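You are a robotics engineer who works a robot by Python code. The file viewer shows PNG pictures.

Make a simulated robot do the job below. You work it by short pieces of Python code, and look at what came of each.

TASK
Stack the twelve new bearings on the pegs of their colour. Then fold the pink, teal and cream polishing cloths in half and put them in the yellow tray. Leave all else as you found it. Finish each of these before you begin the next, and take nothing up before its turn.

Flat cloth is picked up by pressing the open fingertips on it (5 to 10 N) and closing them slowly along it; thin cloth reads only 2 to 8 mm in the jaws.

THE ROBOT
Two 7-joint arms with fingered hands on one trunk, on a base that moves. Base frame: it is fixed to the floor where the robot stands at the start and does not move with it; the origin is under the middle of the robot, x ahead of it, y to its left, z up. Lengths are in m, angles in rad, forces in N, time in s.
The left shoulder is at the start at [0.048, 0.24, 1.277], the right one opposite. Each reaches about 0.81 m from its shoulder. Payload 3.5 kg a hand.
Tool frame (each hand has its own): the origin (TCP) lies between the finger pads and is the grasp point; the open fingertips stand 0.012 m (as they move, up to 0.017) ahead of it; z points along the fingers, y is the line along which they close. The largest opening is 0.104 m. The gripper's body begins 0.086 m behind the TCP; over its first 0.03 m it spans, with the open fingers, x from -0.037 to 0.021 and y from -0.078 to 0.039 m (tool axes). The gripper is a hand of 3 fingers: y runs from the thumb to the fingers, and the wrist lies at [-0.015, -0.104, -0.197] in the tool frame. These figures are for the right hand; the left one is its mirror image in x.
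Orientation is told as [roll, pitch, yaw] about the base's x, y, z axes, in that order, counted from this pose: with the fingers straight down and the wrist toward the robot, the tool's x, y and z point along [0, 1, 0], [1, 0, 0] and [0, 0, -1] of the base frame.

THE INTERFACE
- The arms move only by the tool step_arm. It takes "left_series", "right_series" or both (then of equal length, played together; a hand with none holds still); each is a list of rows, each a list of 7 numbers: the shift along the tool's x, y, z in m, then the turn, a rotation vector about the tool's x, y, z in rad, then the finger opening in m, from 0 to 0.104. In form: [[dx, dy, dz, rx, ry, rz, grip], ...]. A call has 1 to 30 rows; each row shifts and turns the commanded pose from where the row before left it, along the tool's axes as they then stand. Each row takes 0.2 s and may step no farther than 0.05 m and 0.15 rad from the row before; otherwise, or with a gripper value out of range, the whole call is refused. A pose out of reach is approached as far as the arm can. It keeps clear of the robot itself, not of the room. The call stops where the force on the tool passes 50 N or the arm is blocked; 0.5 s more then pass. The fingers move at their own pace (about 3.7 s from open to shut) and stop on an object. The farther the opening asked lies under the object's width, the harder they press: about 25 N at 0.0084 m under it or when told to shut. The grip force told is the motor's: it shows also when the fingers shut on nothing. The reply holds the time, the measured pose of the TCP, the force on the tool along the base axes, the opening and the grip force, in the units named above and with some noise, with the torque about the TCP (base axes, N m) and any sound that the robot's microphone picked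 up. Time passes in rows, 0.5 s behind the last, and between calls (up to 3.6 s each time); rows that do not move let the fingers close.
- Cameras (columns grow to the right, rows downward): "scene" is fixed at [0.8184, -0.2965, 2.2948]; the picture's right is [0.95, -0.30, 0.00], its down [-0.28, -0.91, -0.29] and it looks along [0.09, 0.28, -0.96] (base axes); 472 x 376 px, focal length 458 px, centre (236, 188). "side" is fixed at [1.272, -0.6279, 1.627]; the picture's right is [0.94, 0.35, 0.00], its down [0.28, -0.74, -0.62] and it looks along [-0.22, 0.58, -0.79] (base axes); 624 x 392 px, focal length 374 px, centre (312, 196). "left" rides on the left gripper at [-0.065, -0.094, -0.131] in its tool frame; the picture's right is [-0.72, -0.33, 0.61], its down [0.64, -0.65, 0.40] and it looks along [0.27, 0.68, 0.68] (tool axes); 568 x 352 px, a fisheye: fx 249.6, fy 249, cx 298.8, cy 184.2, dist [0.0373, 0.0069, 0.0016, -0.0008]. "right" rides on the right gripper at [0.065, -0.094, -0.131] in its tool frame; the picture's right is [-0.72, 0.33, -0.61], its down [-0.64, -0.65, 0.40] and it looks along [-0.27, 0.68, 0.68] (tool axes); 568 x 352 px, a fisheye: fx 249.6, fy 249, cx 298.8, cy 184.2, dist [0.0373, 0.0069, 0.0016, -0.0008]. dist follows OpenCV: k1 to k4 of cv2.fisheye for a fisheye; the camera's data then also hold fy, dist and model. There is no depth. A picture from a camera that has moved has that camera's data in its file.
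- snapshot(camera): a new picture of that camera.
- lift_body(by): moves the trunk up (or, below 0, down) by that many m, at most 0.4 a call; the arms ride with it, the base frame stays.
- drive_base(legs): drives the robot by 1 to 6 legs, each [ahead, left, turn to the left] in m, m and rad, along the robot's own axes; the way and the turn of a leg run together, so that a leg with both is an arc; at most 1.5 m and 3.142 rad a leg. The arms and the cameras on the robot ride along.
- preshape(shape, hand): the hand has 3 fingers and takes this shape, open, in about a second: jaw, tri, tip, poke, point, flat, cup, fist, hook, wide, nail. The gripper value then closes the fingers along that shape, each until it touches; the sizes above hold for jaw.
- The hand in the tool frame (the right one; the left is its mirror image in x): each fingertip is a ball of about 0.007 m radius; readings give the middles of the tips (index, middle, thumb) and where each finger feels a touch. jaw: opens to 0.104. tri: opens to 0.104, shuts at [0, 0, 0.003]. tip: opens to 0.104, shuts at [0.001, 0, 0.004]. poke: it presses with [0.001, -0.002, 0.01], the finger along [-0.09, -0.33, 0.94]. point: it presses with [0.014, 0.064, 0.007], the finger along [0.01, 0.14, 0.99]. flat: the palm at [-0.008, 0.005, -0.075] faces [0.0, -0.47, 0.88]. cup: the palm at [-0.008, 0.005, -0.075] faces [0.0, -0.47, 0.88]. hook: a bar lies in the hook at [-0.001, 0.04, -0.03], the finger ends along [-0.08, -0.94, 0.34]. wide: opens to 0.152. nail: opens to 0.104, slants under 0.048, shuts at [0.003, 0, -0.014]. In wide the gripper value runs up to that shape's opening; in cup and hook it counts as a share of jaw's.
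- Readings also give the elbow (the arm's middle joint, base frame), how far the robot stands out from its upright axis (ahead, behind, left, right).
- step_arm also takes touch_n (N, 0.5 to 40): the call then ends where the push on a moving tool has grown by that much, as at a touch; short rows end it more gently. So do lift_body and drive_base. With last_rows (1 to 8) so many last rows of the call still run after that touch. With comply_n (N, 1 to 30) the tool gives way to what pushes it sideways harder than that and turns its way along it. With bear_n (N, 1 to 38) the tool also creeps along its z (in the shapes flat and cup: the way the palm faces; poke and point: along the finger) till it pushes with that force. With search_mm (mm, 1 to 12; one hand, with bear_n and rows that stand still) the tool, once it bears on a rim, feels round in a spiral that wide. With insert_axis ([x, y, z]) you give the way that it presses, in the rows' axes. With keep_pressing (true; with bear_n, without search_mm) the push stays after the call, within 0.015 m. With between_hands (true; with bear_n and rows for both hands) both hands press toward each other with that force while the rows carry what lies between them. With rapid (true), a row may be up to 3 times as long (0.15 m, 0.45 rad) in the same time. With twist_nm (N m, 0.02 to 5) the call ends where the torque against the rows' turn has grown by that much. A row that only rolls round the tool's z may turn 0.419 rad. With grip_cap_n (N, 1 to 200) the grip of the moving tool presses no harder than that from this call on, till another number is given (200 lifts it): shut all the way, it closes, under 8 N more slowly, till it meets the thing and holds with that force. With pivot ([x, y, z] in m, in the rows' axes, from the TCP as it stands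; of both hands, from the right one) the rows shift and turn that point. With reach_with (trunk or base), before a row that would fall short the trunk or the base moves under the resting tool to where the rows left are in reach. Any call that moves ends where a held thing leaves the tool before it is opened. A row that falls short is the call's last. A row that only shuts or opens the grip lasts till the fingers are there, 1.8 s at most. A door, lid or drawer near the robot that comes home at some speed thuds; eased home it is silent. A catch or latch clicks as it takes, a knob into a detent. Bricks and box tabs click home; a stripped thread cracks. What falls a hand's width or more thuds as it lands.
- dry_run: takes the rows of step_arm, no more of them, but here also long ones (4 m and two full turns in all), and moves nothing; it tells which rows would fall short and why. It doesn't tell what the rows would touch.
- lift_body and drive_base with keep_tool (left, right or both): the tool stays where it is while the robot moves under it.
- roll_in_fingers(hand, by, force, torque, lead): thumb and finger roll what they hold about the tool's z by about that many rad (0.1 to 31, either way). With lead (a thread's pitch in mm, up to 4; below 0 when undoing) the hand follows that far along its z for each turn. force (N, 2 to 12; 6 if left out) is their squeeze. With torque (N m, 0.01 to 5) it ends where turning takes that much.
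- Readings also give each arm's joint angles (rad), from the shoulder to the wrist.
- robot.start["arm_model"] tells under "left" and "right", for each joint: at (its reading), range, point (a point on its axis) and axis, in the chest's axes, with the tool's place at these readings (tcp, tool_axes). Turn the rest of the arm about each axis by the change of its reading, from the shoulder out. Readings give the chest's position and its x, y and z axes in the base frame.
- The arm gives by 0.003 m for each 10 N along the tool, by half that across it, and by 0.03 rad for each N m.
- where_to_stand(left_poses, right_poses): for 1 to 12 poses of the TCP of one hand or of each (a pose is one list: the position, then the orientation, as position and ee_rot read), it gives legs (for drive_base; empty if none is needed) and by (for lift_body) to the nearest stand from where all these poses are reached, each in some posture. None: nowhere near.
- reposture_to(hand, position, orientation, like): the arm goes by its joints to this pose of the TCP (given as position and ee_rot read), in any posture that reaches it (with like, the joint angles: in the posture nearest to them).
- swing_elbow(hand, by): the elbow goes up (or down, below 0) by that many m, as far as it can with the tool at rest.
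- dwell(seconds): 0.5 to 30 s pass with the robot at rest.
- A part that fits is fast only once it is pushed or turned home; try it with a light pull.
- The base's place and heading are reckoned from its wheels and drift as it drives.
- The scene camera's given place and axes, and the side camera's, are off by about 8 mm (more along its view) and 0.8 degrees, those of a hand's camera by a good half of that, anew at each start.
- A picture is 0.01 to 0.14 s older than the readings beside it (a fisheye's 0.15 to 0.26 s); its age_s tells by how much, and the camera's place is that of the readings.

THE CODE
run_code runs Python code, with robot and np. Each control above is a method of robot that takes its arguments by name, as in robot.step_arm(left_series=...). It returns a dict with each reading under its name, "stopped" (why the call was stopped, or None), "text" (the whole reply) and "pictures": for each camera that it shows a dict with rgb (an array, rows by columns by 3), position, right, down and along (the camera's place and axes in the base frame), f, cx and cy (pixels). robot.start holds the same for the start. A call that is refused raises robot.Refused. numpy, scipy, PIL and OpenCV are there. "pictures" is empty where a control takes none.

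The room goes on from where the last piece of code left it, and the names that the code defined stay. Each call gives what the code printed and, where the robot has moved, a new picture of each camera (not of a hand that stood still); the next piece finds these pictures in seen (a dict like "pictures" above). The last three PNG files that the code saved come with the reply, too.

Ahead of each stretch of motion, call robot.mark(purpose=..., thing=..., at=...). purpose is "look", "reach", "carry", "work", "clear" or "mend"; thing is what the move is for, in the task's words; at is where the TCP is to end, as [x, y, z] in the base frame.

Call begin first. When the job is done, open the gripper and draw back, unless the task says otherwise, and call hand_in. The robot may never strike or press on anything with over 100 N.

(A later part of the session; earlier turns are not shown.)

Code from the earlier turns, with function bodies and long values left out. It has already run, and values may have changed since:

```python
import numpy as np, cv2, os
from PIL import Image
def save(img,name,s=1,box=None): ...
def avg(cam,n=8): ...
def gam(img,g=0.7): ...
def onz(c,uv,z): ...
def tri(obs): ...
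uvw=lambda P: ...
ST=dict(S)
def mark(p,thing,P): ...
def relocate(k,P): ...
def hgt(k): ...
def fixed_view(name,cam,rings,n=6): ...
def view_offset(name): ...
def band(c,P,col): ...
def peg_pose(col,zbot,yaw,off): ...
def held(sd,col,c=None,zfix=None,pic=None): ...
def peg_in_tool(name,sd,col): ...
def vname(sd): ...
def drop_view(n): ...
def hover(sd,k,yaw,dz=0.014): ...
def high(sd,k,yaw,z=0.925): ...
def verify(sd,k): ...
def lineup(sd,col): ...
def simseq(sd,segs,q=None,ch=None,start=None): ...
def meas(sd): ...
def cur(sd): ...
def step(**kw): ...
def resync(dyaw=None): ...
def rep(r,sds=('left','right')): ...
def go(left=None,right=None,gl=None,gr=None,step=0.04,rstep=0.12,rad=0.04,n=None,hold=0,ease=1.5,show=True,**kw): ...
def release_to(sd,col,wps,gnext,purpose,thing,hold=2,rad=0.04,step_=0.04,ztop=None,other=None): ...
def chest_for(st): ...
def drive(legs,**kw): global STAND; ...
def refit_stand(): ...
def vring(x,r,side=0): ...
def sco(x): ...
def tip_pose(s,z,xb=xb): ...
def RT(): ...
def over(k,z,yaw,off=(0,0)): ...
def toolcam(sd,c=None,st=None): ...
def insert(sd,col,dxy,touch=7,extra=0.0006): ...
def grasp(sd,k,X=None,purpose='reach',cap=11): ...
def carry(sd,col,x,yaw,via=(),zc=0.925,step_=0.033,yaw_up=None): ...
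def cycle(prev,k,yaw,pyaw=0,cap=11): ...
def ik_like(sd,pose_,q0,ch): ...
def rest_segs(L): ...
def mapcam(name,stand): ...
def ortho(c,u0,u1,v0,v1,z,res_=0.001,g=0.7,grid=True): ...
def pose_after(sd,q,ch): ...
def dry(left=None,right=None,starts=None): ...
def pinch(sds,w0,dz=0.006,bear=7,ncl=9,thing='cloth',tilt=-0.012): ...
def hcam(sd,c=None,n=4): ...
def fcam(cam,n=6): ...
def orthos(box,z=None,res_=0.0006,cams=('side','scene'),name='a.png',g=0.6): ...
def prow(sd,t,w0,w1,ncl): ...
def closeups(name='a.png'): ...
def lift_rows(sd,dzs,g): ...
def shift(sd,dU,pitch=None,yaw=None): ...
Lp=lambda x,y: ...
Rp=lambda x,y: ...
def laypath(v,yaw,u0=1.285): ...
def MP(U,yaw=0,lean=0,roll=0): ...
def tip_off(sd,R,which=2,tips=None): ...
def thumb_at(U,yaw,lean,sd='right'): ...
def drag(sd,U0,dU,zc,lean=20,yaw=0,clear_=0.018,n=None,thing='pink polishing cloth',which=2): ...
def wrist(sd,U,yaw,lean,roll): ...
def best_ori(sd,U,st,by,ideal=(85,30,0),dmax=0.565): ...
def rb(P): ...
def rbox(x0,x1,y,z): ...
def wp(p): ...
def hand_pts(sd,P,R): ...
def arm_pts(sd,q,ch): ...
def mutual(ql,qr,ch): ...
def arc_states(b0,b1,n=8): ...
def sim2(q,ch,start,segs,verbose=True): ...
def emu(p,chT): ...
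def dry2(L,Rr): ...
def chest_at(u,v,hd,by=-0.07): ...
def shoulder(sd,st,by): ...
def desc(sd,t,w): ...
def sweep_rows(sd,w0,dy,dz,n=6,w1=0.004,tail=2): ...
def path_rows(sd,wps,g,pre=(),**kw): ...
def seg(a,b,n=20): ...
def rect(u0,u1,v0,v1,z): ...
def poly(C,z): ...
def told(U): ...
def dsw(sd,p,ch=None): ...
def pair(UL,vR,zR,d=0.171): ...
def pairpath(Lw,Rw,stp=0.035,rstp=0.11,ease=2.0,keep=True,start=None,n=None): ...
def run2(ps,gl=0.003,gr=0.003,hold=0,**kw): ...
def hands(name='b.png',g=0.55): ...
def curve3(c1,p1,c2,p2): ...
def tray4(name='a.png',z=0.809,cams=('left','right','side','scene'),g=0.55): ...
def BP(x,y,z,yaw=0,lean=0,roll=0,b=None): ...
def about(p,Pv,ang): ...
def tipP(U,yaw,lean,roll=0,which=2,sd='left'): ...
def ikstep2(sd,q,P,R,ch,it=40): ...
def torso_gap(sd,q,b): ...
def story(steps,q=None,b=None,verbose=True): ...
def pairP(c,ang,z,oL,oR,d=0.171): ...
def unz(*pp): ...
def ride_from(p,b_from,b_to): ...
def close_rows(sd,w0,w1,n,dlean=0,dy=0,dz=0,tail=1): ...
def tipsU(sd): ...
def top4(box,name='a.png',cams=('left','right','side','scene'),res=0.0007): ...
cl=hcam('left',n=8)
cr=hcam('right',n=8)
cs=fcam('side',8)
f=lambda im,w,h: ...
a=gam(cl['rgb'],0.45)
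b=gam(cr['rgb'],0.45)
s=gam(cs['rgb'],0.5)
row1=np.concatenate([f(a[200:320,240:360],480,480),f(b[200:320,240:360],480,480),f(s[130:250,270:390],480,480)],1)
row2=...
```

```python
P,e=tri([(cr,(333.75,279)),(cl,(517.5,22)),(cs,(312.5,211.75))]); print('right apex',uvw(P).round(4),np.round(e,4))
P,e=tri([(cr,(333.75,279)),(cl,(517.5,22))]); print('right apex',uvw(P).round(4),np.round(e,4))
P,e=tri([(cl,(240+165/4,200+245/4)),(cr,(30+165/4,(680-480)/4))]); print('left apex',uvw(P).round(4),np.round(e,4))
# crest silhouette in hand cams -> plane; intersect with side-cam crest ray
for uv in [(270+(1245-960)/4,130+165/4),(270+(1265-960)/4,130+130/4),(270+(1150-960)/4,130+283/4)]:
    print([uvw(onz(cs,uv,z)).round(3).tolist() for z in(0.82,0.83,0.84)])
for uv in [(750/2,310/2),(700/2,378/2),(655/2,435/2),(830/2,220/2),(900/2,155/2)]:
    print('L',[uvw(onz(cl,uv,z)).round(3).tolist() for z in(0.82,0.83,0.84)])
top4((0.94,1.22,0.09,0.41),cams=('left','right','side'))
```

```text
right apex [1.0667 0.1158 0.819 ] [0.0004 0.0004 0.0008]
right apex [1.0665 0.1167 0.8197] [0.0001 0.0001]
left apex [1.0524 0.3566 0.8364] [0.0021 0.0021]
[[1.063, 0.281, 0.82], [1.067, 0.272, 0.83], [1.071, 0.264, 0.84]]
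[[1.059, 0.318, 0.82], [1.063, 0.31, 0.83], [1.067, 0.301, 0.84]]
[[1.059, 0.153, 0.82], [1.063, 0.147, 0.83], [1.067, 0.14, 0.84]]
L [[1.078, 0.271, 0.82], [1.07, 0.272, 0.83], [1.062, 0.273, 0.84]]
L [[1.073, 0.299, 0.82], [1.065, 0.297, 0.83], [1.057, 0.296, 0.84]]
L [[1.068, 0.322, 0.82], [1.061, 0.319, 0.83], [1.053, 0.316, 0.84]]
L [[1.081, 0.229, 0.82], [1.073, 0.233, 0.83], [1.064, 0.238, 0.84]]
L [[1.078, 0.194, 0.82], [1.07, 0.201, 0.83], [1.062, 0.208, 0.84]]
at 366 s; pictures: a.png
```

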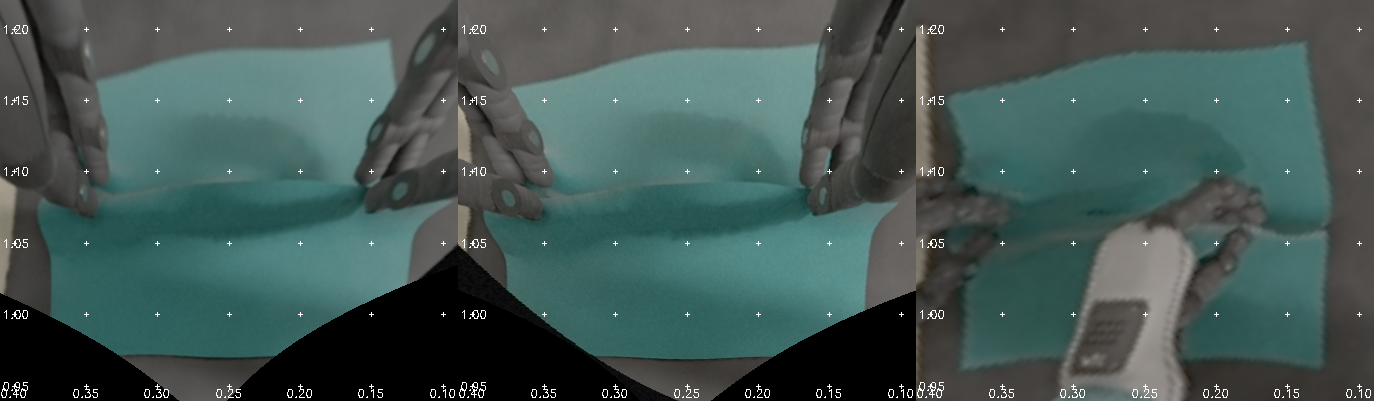

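```python
L1=MP([1.065,0.338,0.836],1,2); R1=MP([1.077,0.167,0.836],2,2)
mark('mend','teal polishing cloth',L1[0])
ps=pairpath([L1],[R1],keep=False,n=3)
r=run2(ps,gl=[0.02,0.035,0.046],gr=[0.02,0.035,0.042],hold=4,grip_cap_n=8)
print(tipsU('left'),tipsU('right')); print(ST['left_fingertips'],ST['right_fingertips'])
hands('b.png')
top4((0.94,1.22,0.09,0.41),cams=('left','right','side'))
```

```text
t 367.4 stopped: None {'left_mean force': [0.46, 0.17, 0.16], 'right_mean force': [0.1, -0.38, 0.6]}
  left uvz [1.0557 0.3388 0.836 ] rpy [ 0.  -2.   1.3] F [0.5, 0.2, 0.1] w 0.0452 gf 0.0 elb [0.9  0.63 1.05] q [ 1.    0.76 -1.56  2.3   0.2  -1.52  1.54]
  right uvz [1.0673 0.1673 0.836 ] rpy [ 0.  -2.   2.1] F [0.1, -0.6, 0.5] w 0.0407 gf 0.1 elb [ 0.88 -0.11  0.94] q [ 0.54  0.29 -1.1   2.12 -0.12 -1.74  1.11]
[[1.095, 0.333, 0.833], [1.096, 0.35, 0.832], [1.035, 0.338, 0.832]] [[1.105, 0.173, 0.833], [1.105, 0.157, 0.832], [1.048, 0.166, 0.832]]
[[-0.0059, 0.0298, 0.004], [0.0114, 0.0307, 0.0047], [0.0004, -0.0303, 0.0026]] [[0.0057, 0.0282, 0.0038], [-0.0109, 0.0276, 0.0047], [0.0002, -0.0288, 0.003]]
at 367 s; pictures: scene, right, left, side, b.png, a.png
```

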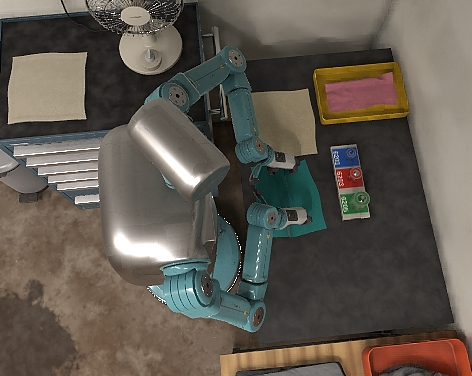

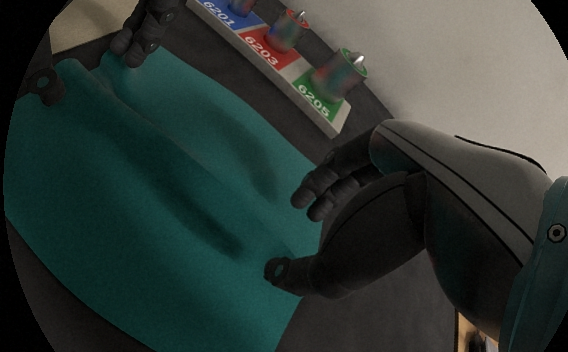

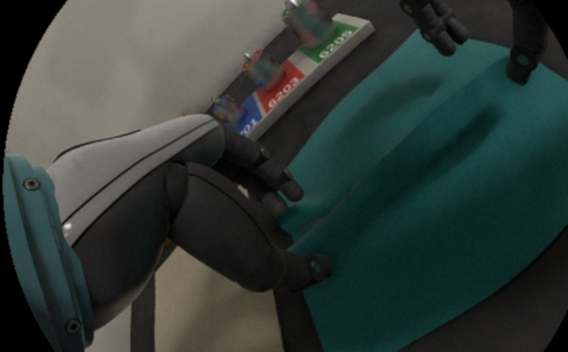

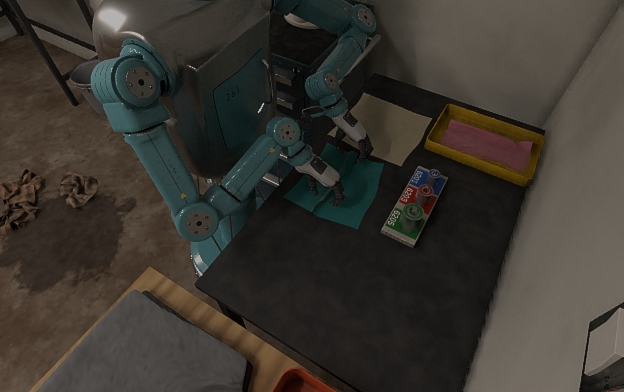

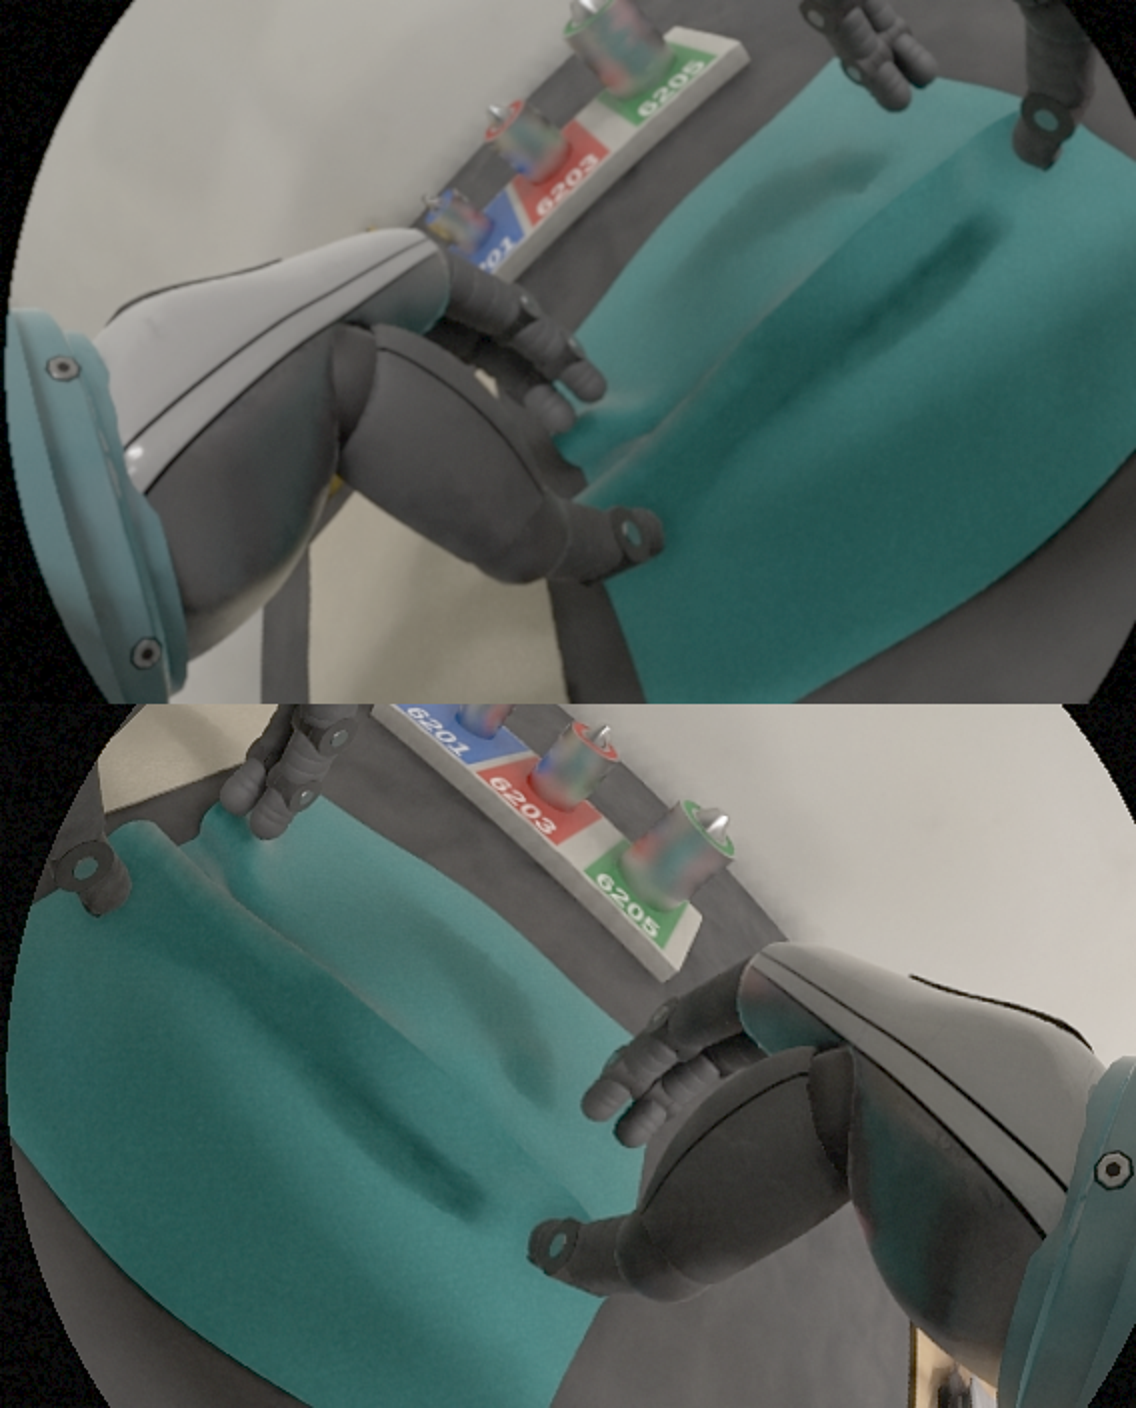

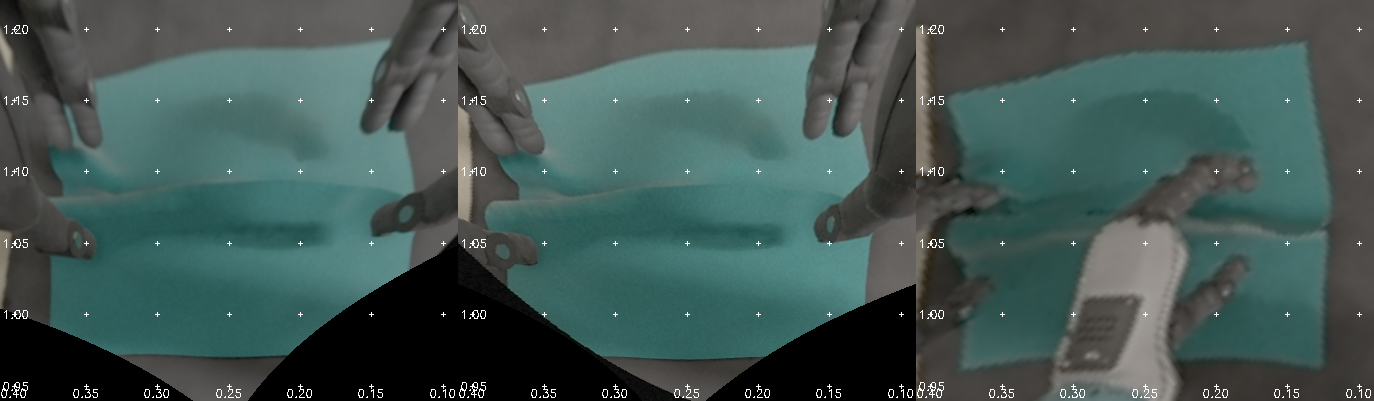

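```python
cl=hcam('left',n=10); cr=hcam('right',n=10); cs=fcam('side',10)
a=gam(cl['rgb'],0.45); b=gam(cr['rgb'],0.45); s=gam(cs['rgb'],0.45)
Image.fromarray(np.concatenate([f(a[170:290,250:370],600,600),f(b[20:140,40:160],600,600),f(s[130:190,315:375],600,600)],1)).save('a.png')
```

```text
at 367 s; pictures: a.png
```

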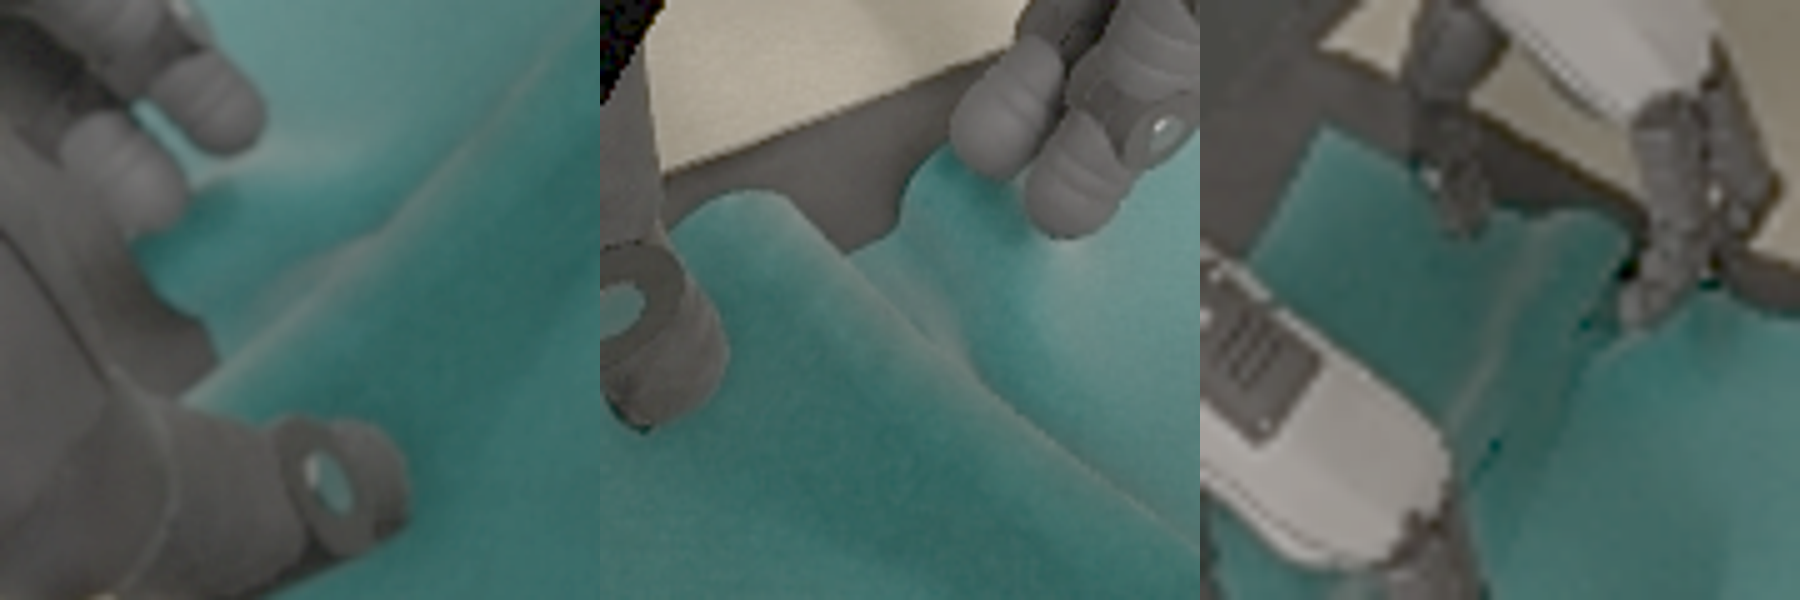

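```python
for nm,a_,b_ in [('valley',(289,233),(99.4,65.6)),('crest2 end',(276,218),(107,50)),('crest1 kink',(250+380/5,170+235/5),(40+385/5,20+382/5)),('crest2 inner',(250+290/5,170+150/5),(40+480/5,20+265/5))]:
    P,e=tri([(cl,a_),(cr,b_)]); print(nm,uvw(P).round(4),np.round(e,4))
P,e=tri([(cs,(315+345/10,130+215/10)),(cr,(40+170/5,20+190/5))]); print('crest1 end',uvw(P).round(4),np.round(e,4))
print(ST['text'][:900])
```

```text
valley [1.0872 0.3626 0.8095] [0.001 0.001]
crest2 end [1.0853 0.3532 0.8337] [0.0021 0.0021]
crest1 kink [1.08   0.3288 0.8066] [0. 0.]
crest2 inner [1.0998 0.3333 0.8154] [0.0015 0.0015]
crest1 end [1.054  0.347  0.8402] [0.0015 0.0015]
clock: 367.4
left_position: [1.1001, 0.1378, 0.836]
left_ee_rot: [0.0, -0.035, -0.164]
left_force: [0.5, 0.2, 0.1]
left_mean force: [0.46, 0.17, 0.16]
left_wrist_torque: [0.01, 0.07, -0.03]
left_grip_width: 0.0452
left_gripper_force: 0.0
left_shape: wide
left_fingertips: [[-0.0059, 0.0298, 0.004], [0.0114, 0.0307, 0.0047], [0.0004, -0.0303, 0.0026]]
left_joint angles: [1.002, 0.764, -1.564, 2.302, 0.201, -1.524, 1.539]
left_elbow: [1.001, 0.45, 1.053]
right_position: [1.0798, -0.0329, 0.836]
right_ee_rot: [0.0, -0.035, -0.15]
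right_force: [0.1, -0.6, 0.5]
right_mean force: [0.1, -0.38, 0.6]
right_wrist_torque: [0.04, 0.06, 0.0]
right_grip_width: 0.0407
right_gripper_force: 0.1
right_shape: jaw
right_fingertips: [[0.0057, 0.0282, 0.0038], [-0.0109, 0.0276, 0.0047], [0.0002, -0.0288, 0.003]]
right_joint angles: [0.538, 0.291, -1.101, 2.115, -0.117, -1.742, 1.11]
right_elbow: [0.849, -0.268
at 367 s; pictures: none, as the robot has not moved
```

```python
L1=MP([1.072,0.336,0.8155],1,2); R1=MP([1.0765,0.166,0.8155],2,2)
mark('reach','teal polishing cloth',L1[0])
ps=pairpath([MP([1.0715,0.336,0.829],1,2),L1],[MP([1.0765,0.166,0.829],2,2),R1],keep=False,n=4)
r=run2(ps,gl=0.041,gr=0.035)
z=lambda g,n:[[0,0,0,0,0,0,g]]*n
r=step(left_series=z(0.041,5),right_series=z(0.035,5),bear_n=5); rep(r)
print(tipsU('left'),tipsU('right')); print([l for l in r['text'].split('\n') if 'touch' in l])
hands('b.png')
top4((0.94,1.22,0.09,0.41),cams=('left','right','side'))
```

```text
t 368.5 stopped: None {}
  left uvz [1.0625 0.336  0.8159] rpy [ 0.  -2.   1.3] F [0.3, -0.3, 0.6] w 0.041 gf 0.0 elb [0.9  0.62 1.04] q [ 0.97  0.74 -1.57  2.23  0.16 -1.47  1.54]
  right uvz [1.068  0.1666 0.8153] rpy [-0.1 -1.9  2.1] F [-0.1, -0.5, 0.6] w 0.0353 gf 0.1 elb [ 0.88 -0.11  0.94] q [ 0.51  0.3  -1.11  2.07 -0.14 -1.67  1.13]
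t 369.9 stopped: None {'left_mean force': [0.43, 0.01, 3.82], 'left_touch': [None, None, [-0.0028, -0.0319, 0.0123]], 'right_mean force': [-0.09, -0.7, 4.17]}
  left uvz [1.0622 0.3357 0.8134] rpy [-0.1 -1.9  1.3] F [0.6, 0.2, 6.3] w 0.0403 gf 0.0 elb [0.9  0.62 1.04] q [ 0.97  0.74 -1.57  2.22  0.16 -1.46  1.54]
  right uvz [1.068  0.1672 0.8136] rpy [ 0.1 -1.9  2.1] F [-0.1, -0.7, 6.0] w 0.0342 gf 0.1 elb [ 0.88 -0.11  0.94] q [ 0.51  0.3  -1.11  2.06 -0.14 -1.66  1.13]
[[1.099, 0.33, 0.81], [1.099, 0.347, 0.81], [1.043, 0.334, 0.81]] [[1.102, 0.174, 0.81], [1.101, 0.156, 0.811], [1.052, 0.166, 0.81]]
['left_touch: [-, -, [-0.0028, -0.0319, 0.0123]]']
at 370 s; pictures: scene, right, left, side, b.png, a.png
```

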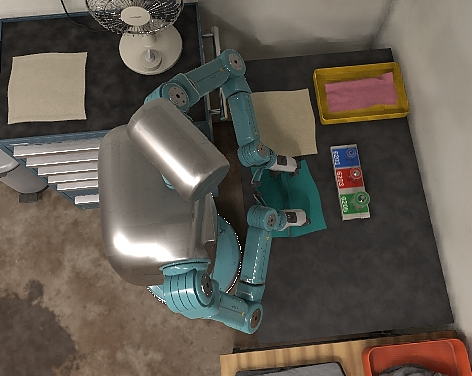

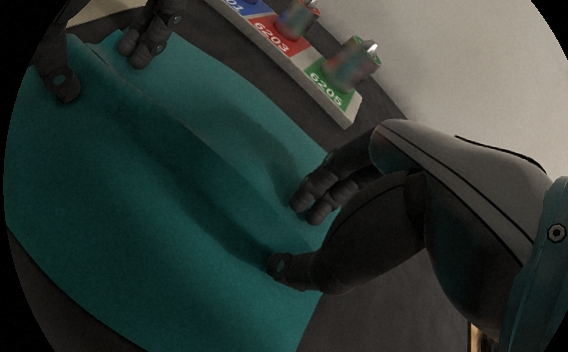

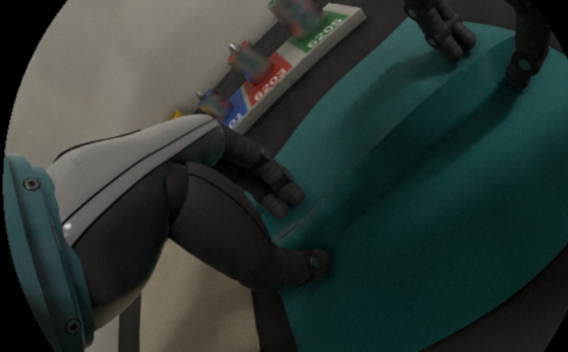

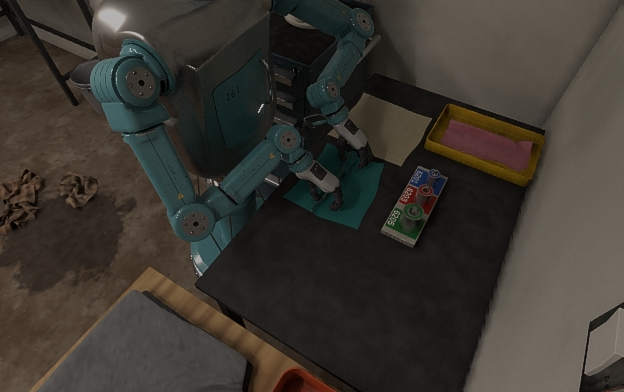

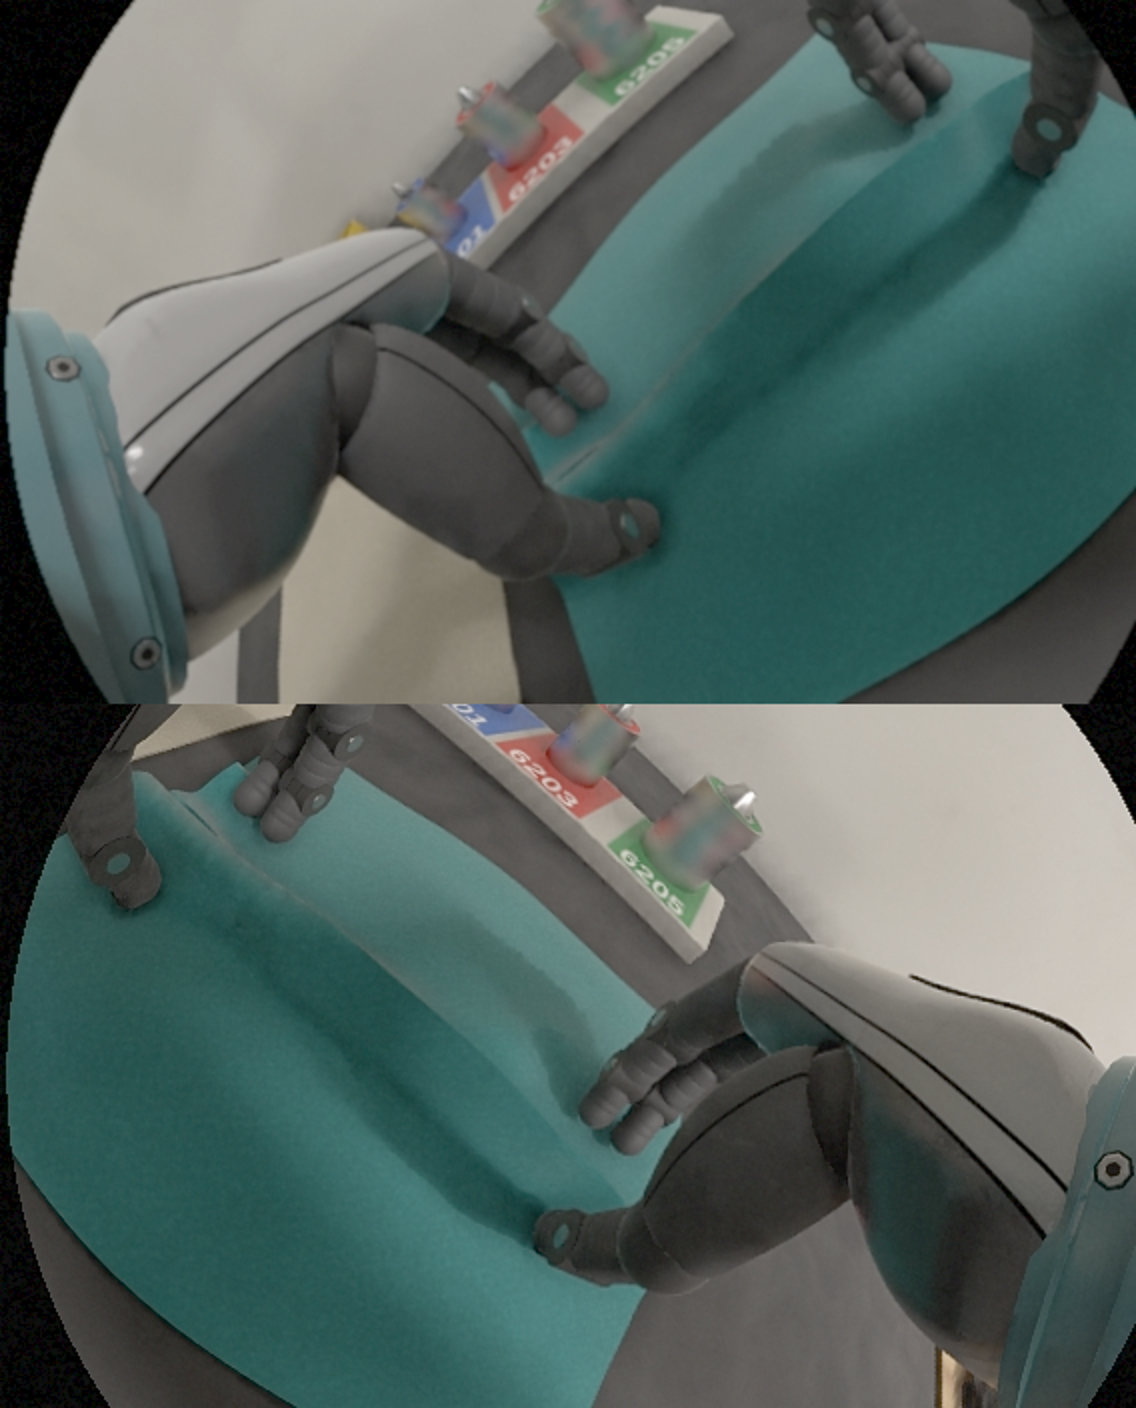

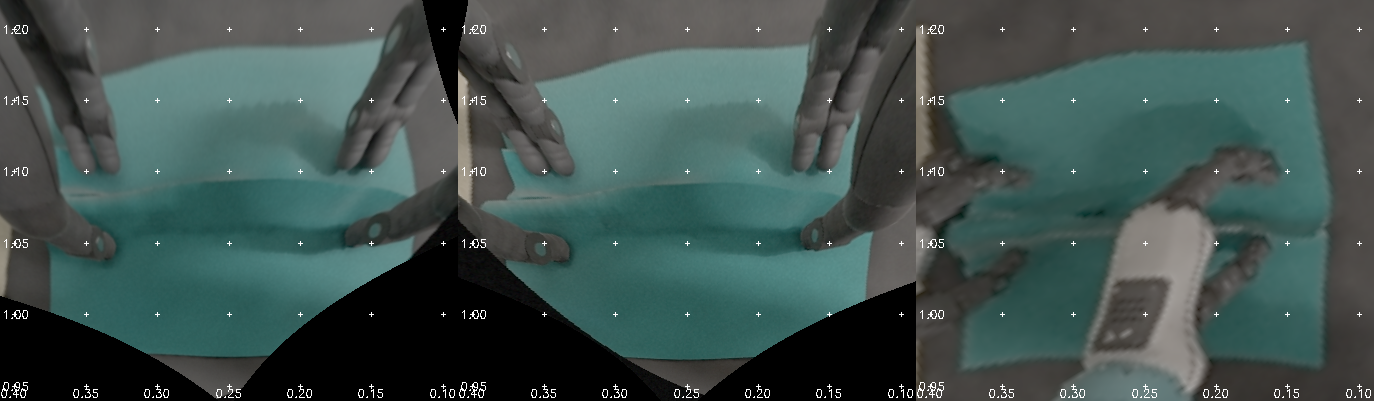

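```python
mark('work','teal polishing cloth',cur('left')[0])
r=step(left_series=close_rows('left',0.041,0.004,8,tail=2),right_series=close_rows('right',0.035,0.004,8,tail=2),bear_n=5,grip_cap_n=8); rep(r)
print(tipsU('left'),tipsU('right')); print([l for l in r['text'].split('\n') if 'touch' in l or 'fingertips' in l])
closeups('c.png')
hands('b.png')
top4((0.94,1.22,0.09,0.41),cams=('left','right','side'))
```

```text
t 376.0 stopped: None {'left_mean force': [-0.2, 0.13, 4.71], 'right_mean force': [-1.88, -0.19, 4.59]}
  left uvz [1.0632 0.336  0.8117] rpy [-0.1 -2.2  1.4] F [1.7, 0.0, 5.0] w 0.0068 gf 7.7 elb [0.9  0.62 1.04] q [ 0.96  0.74 -1.57  2.22  0.15 -1.46  1.54]
  right uvz [1.0676 0.1668 0.8121] rpy [-0.  -1.9  2.2] F [-0.7, 0.4, 2.6] w 0.0065 gf 7.3 elb [ 0.87 -0.11  0.94] q [ 0.51  0.3  -1.11  2.06 -0.14 -1.66  1.13]
[[1.082, 0.33, 0.81], [1.083, 0.347, 0.809], [1.066, 0.336, 0.81]] [[1.083, 0.172, 0.809], [1.085, 0.156, 0.809], [1.069, 0.166, 0.81]]
['left_fingertips: [[-0.0053, 0.0096, 0.0025], [0.0111, 0.01, 0.003], [0.0005, -0.0072, 0.0015]]', 'right_fingertips: [[0.0057, 0.006, 0.0029], [-0.0109, 0.0078, 0.0029], [0.0005, -0.0081, 0.0015]]']
at 376 s; pictures: scene, right, left, side, c.png, b.png, a.png
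```

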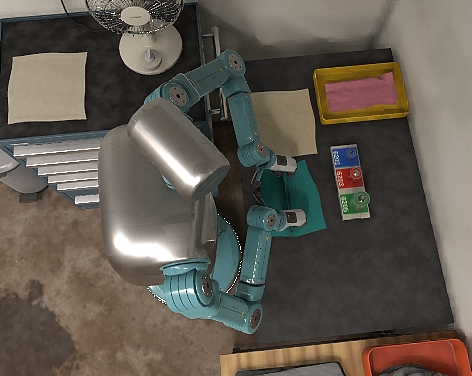

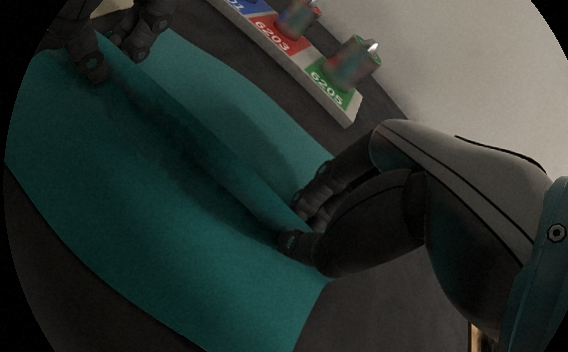

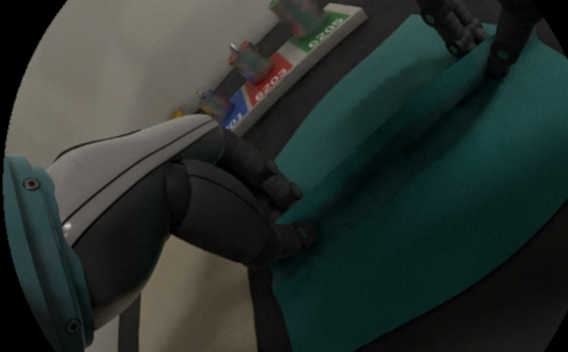

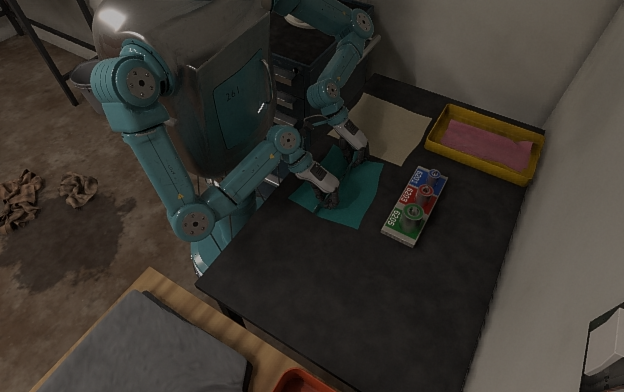

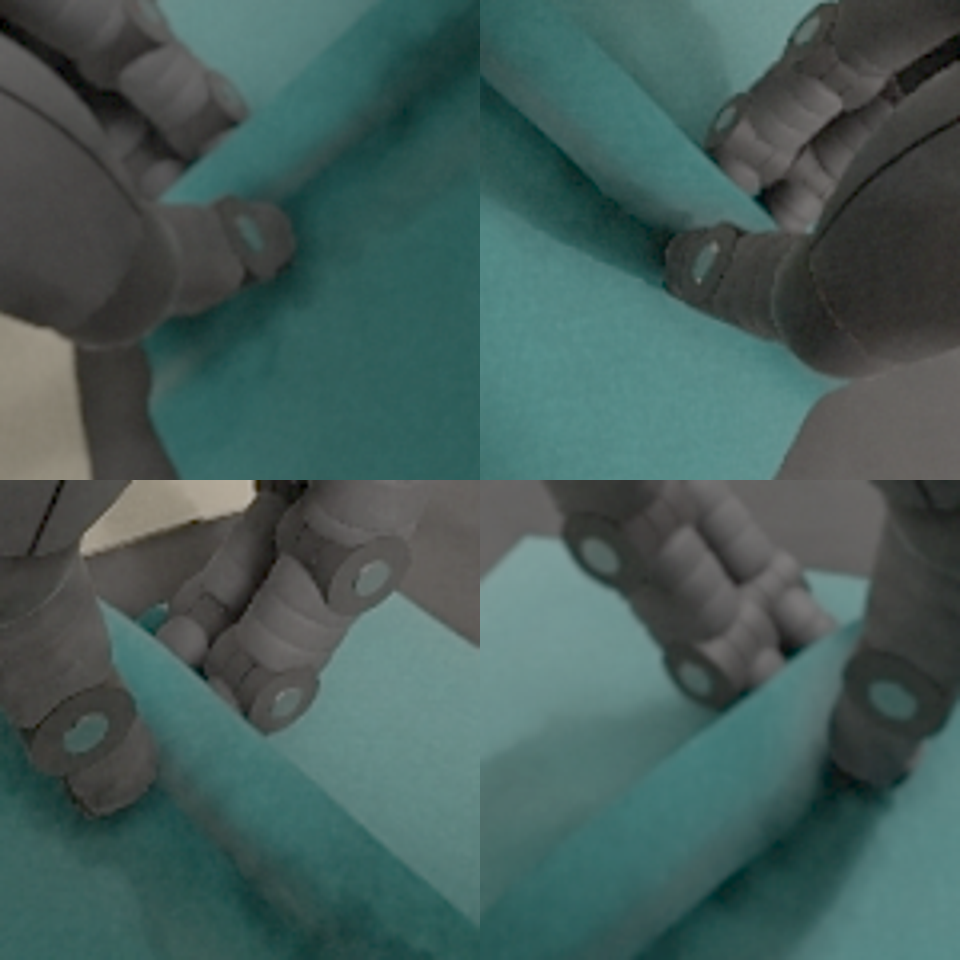

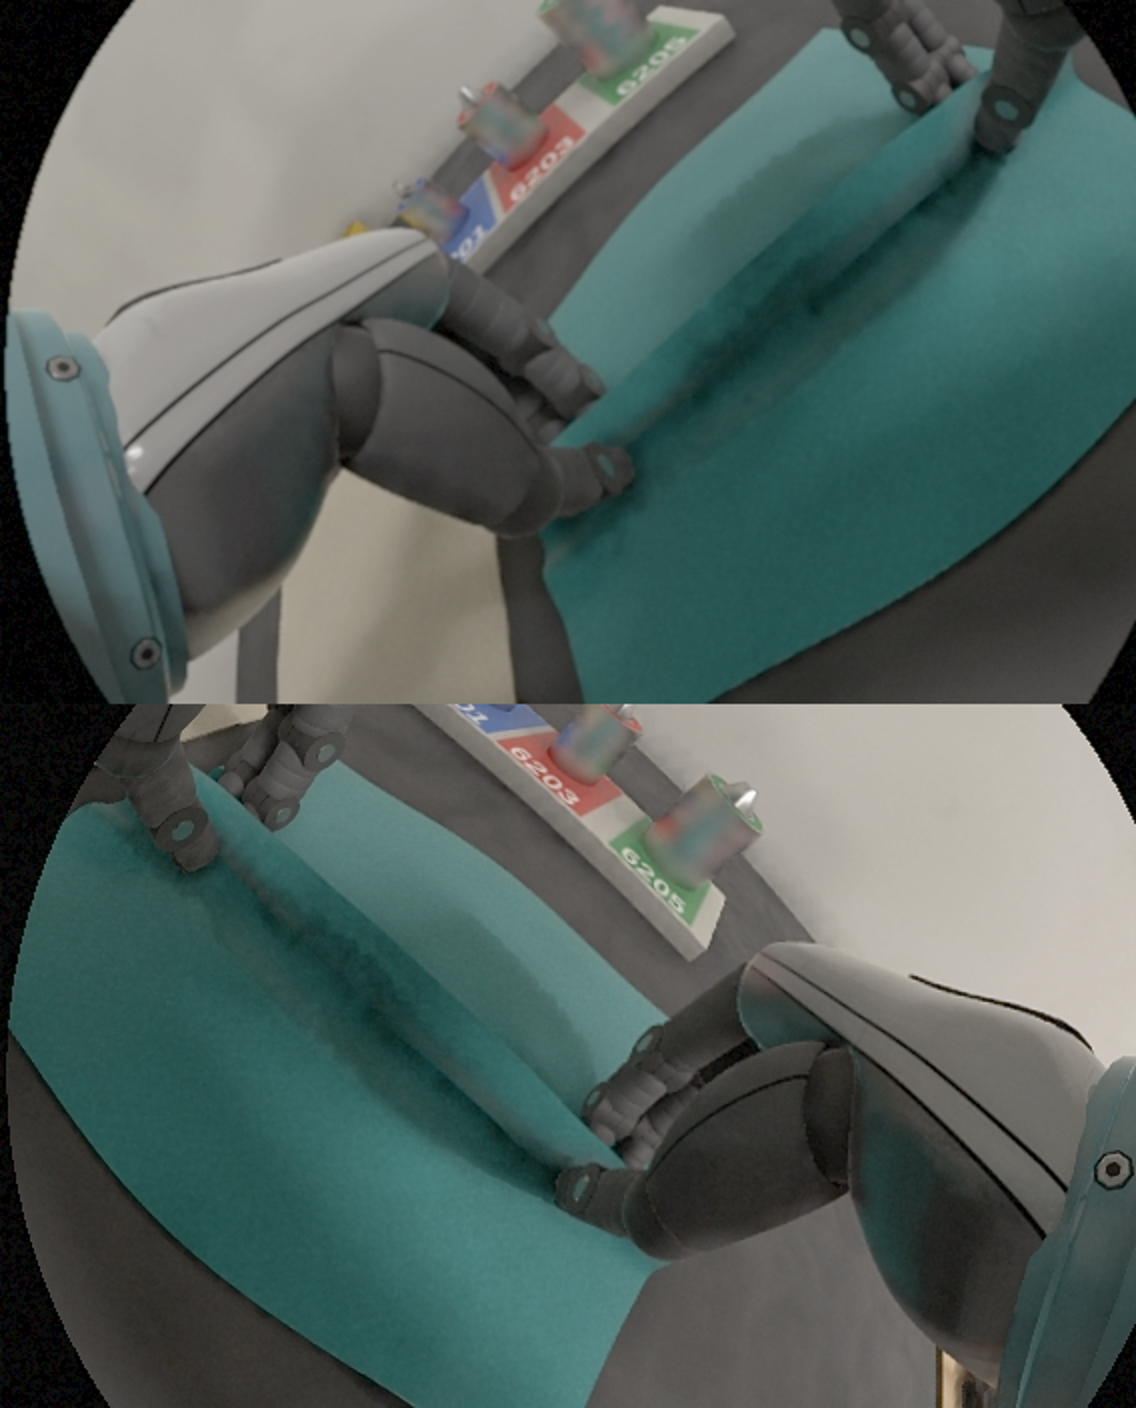

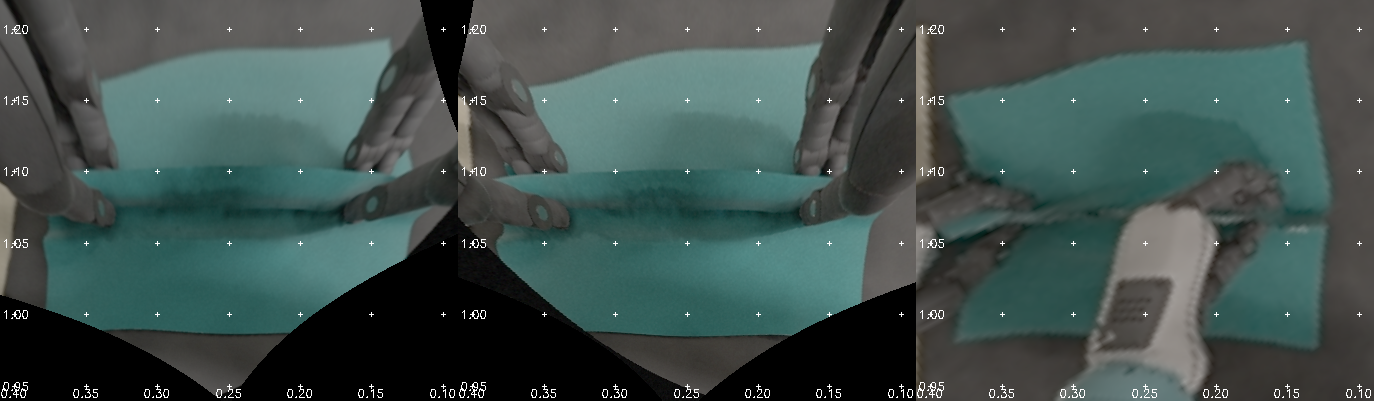

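```python
a1=(MP([1.072,0.336,0.84],1,2),MP([1.0765,0.167,0.84],2,2))
a2=pairP((1.085,0.251),1,0.93,(-3,7),(6,7),d=0.169)
mark('carry','teal polishing cloth',a2[0][0])
ps=pairpath(*unz(a1,a2),stp=0.014,ease=3.0)
print(len(ps['left']),dry2(ps['left'],ps['right'])[:3])
r=run2(ps)
print([l for l in r['text'].split('\n') if 'touch' in l or 'fingertips' in l])
hands('b.png')
save(gam(avg('side',6)['rgb'],0.6),'a.png',s=5,box=(260,110,440,260))
```

```text
12 ['every row is in reach']
t 379.1 stopped: None {}
  left uvz [1.0738 0.3365 0.9278] rpy [ 0.2 -6.9 -2.6] F [-0.1, -0.2, -0.5] w 0.0061 gf 8.0 elb [0.92 0.63 1.09] q [ 1.15  0.79 -1.42  2.46  0.36 -1.63  1.44]
  right uvz [1.077  0.1675 0.929 ] rpy [-0.2 -6.7  6.1] F [0.3, -0.6, 0.4] w 0.0 gf 0.7 elb [ 0.92 -0.09  0.96] q [ 0.67  0.24 -1.03  2.29 -0.05 -1.94  0.98]
['left_fingertips: [[-0.0053, 0.0096, 0.0025], [0.0109, 0.0089, 0.0038], [-0.0007, -0.0058, 0.0022]]', 'right_fingertips: [[0.0058, 0.0069, 0.0042], [-0.011, 0.0071, 0.0037], [0.0002, -0.009, 0.0027]]']
at 380 s; pictures: scene, right, left, side, b.png, a.png
```

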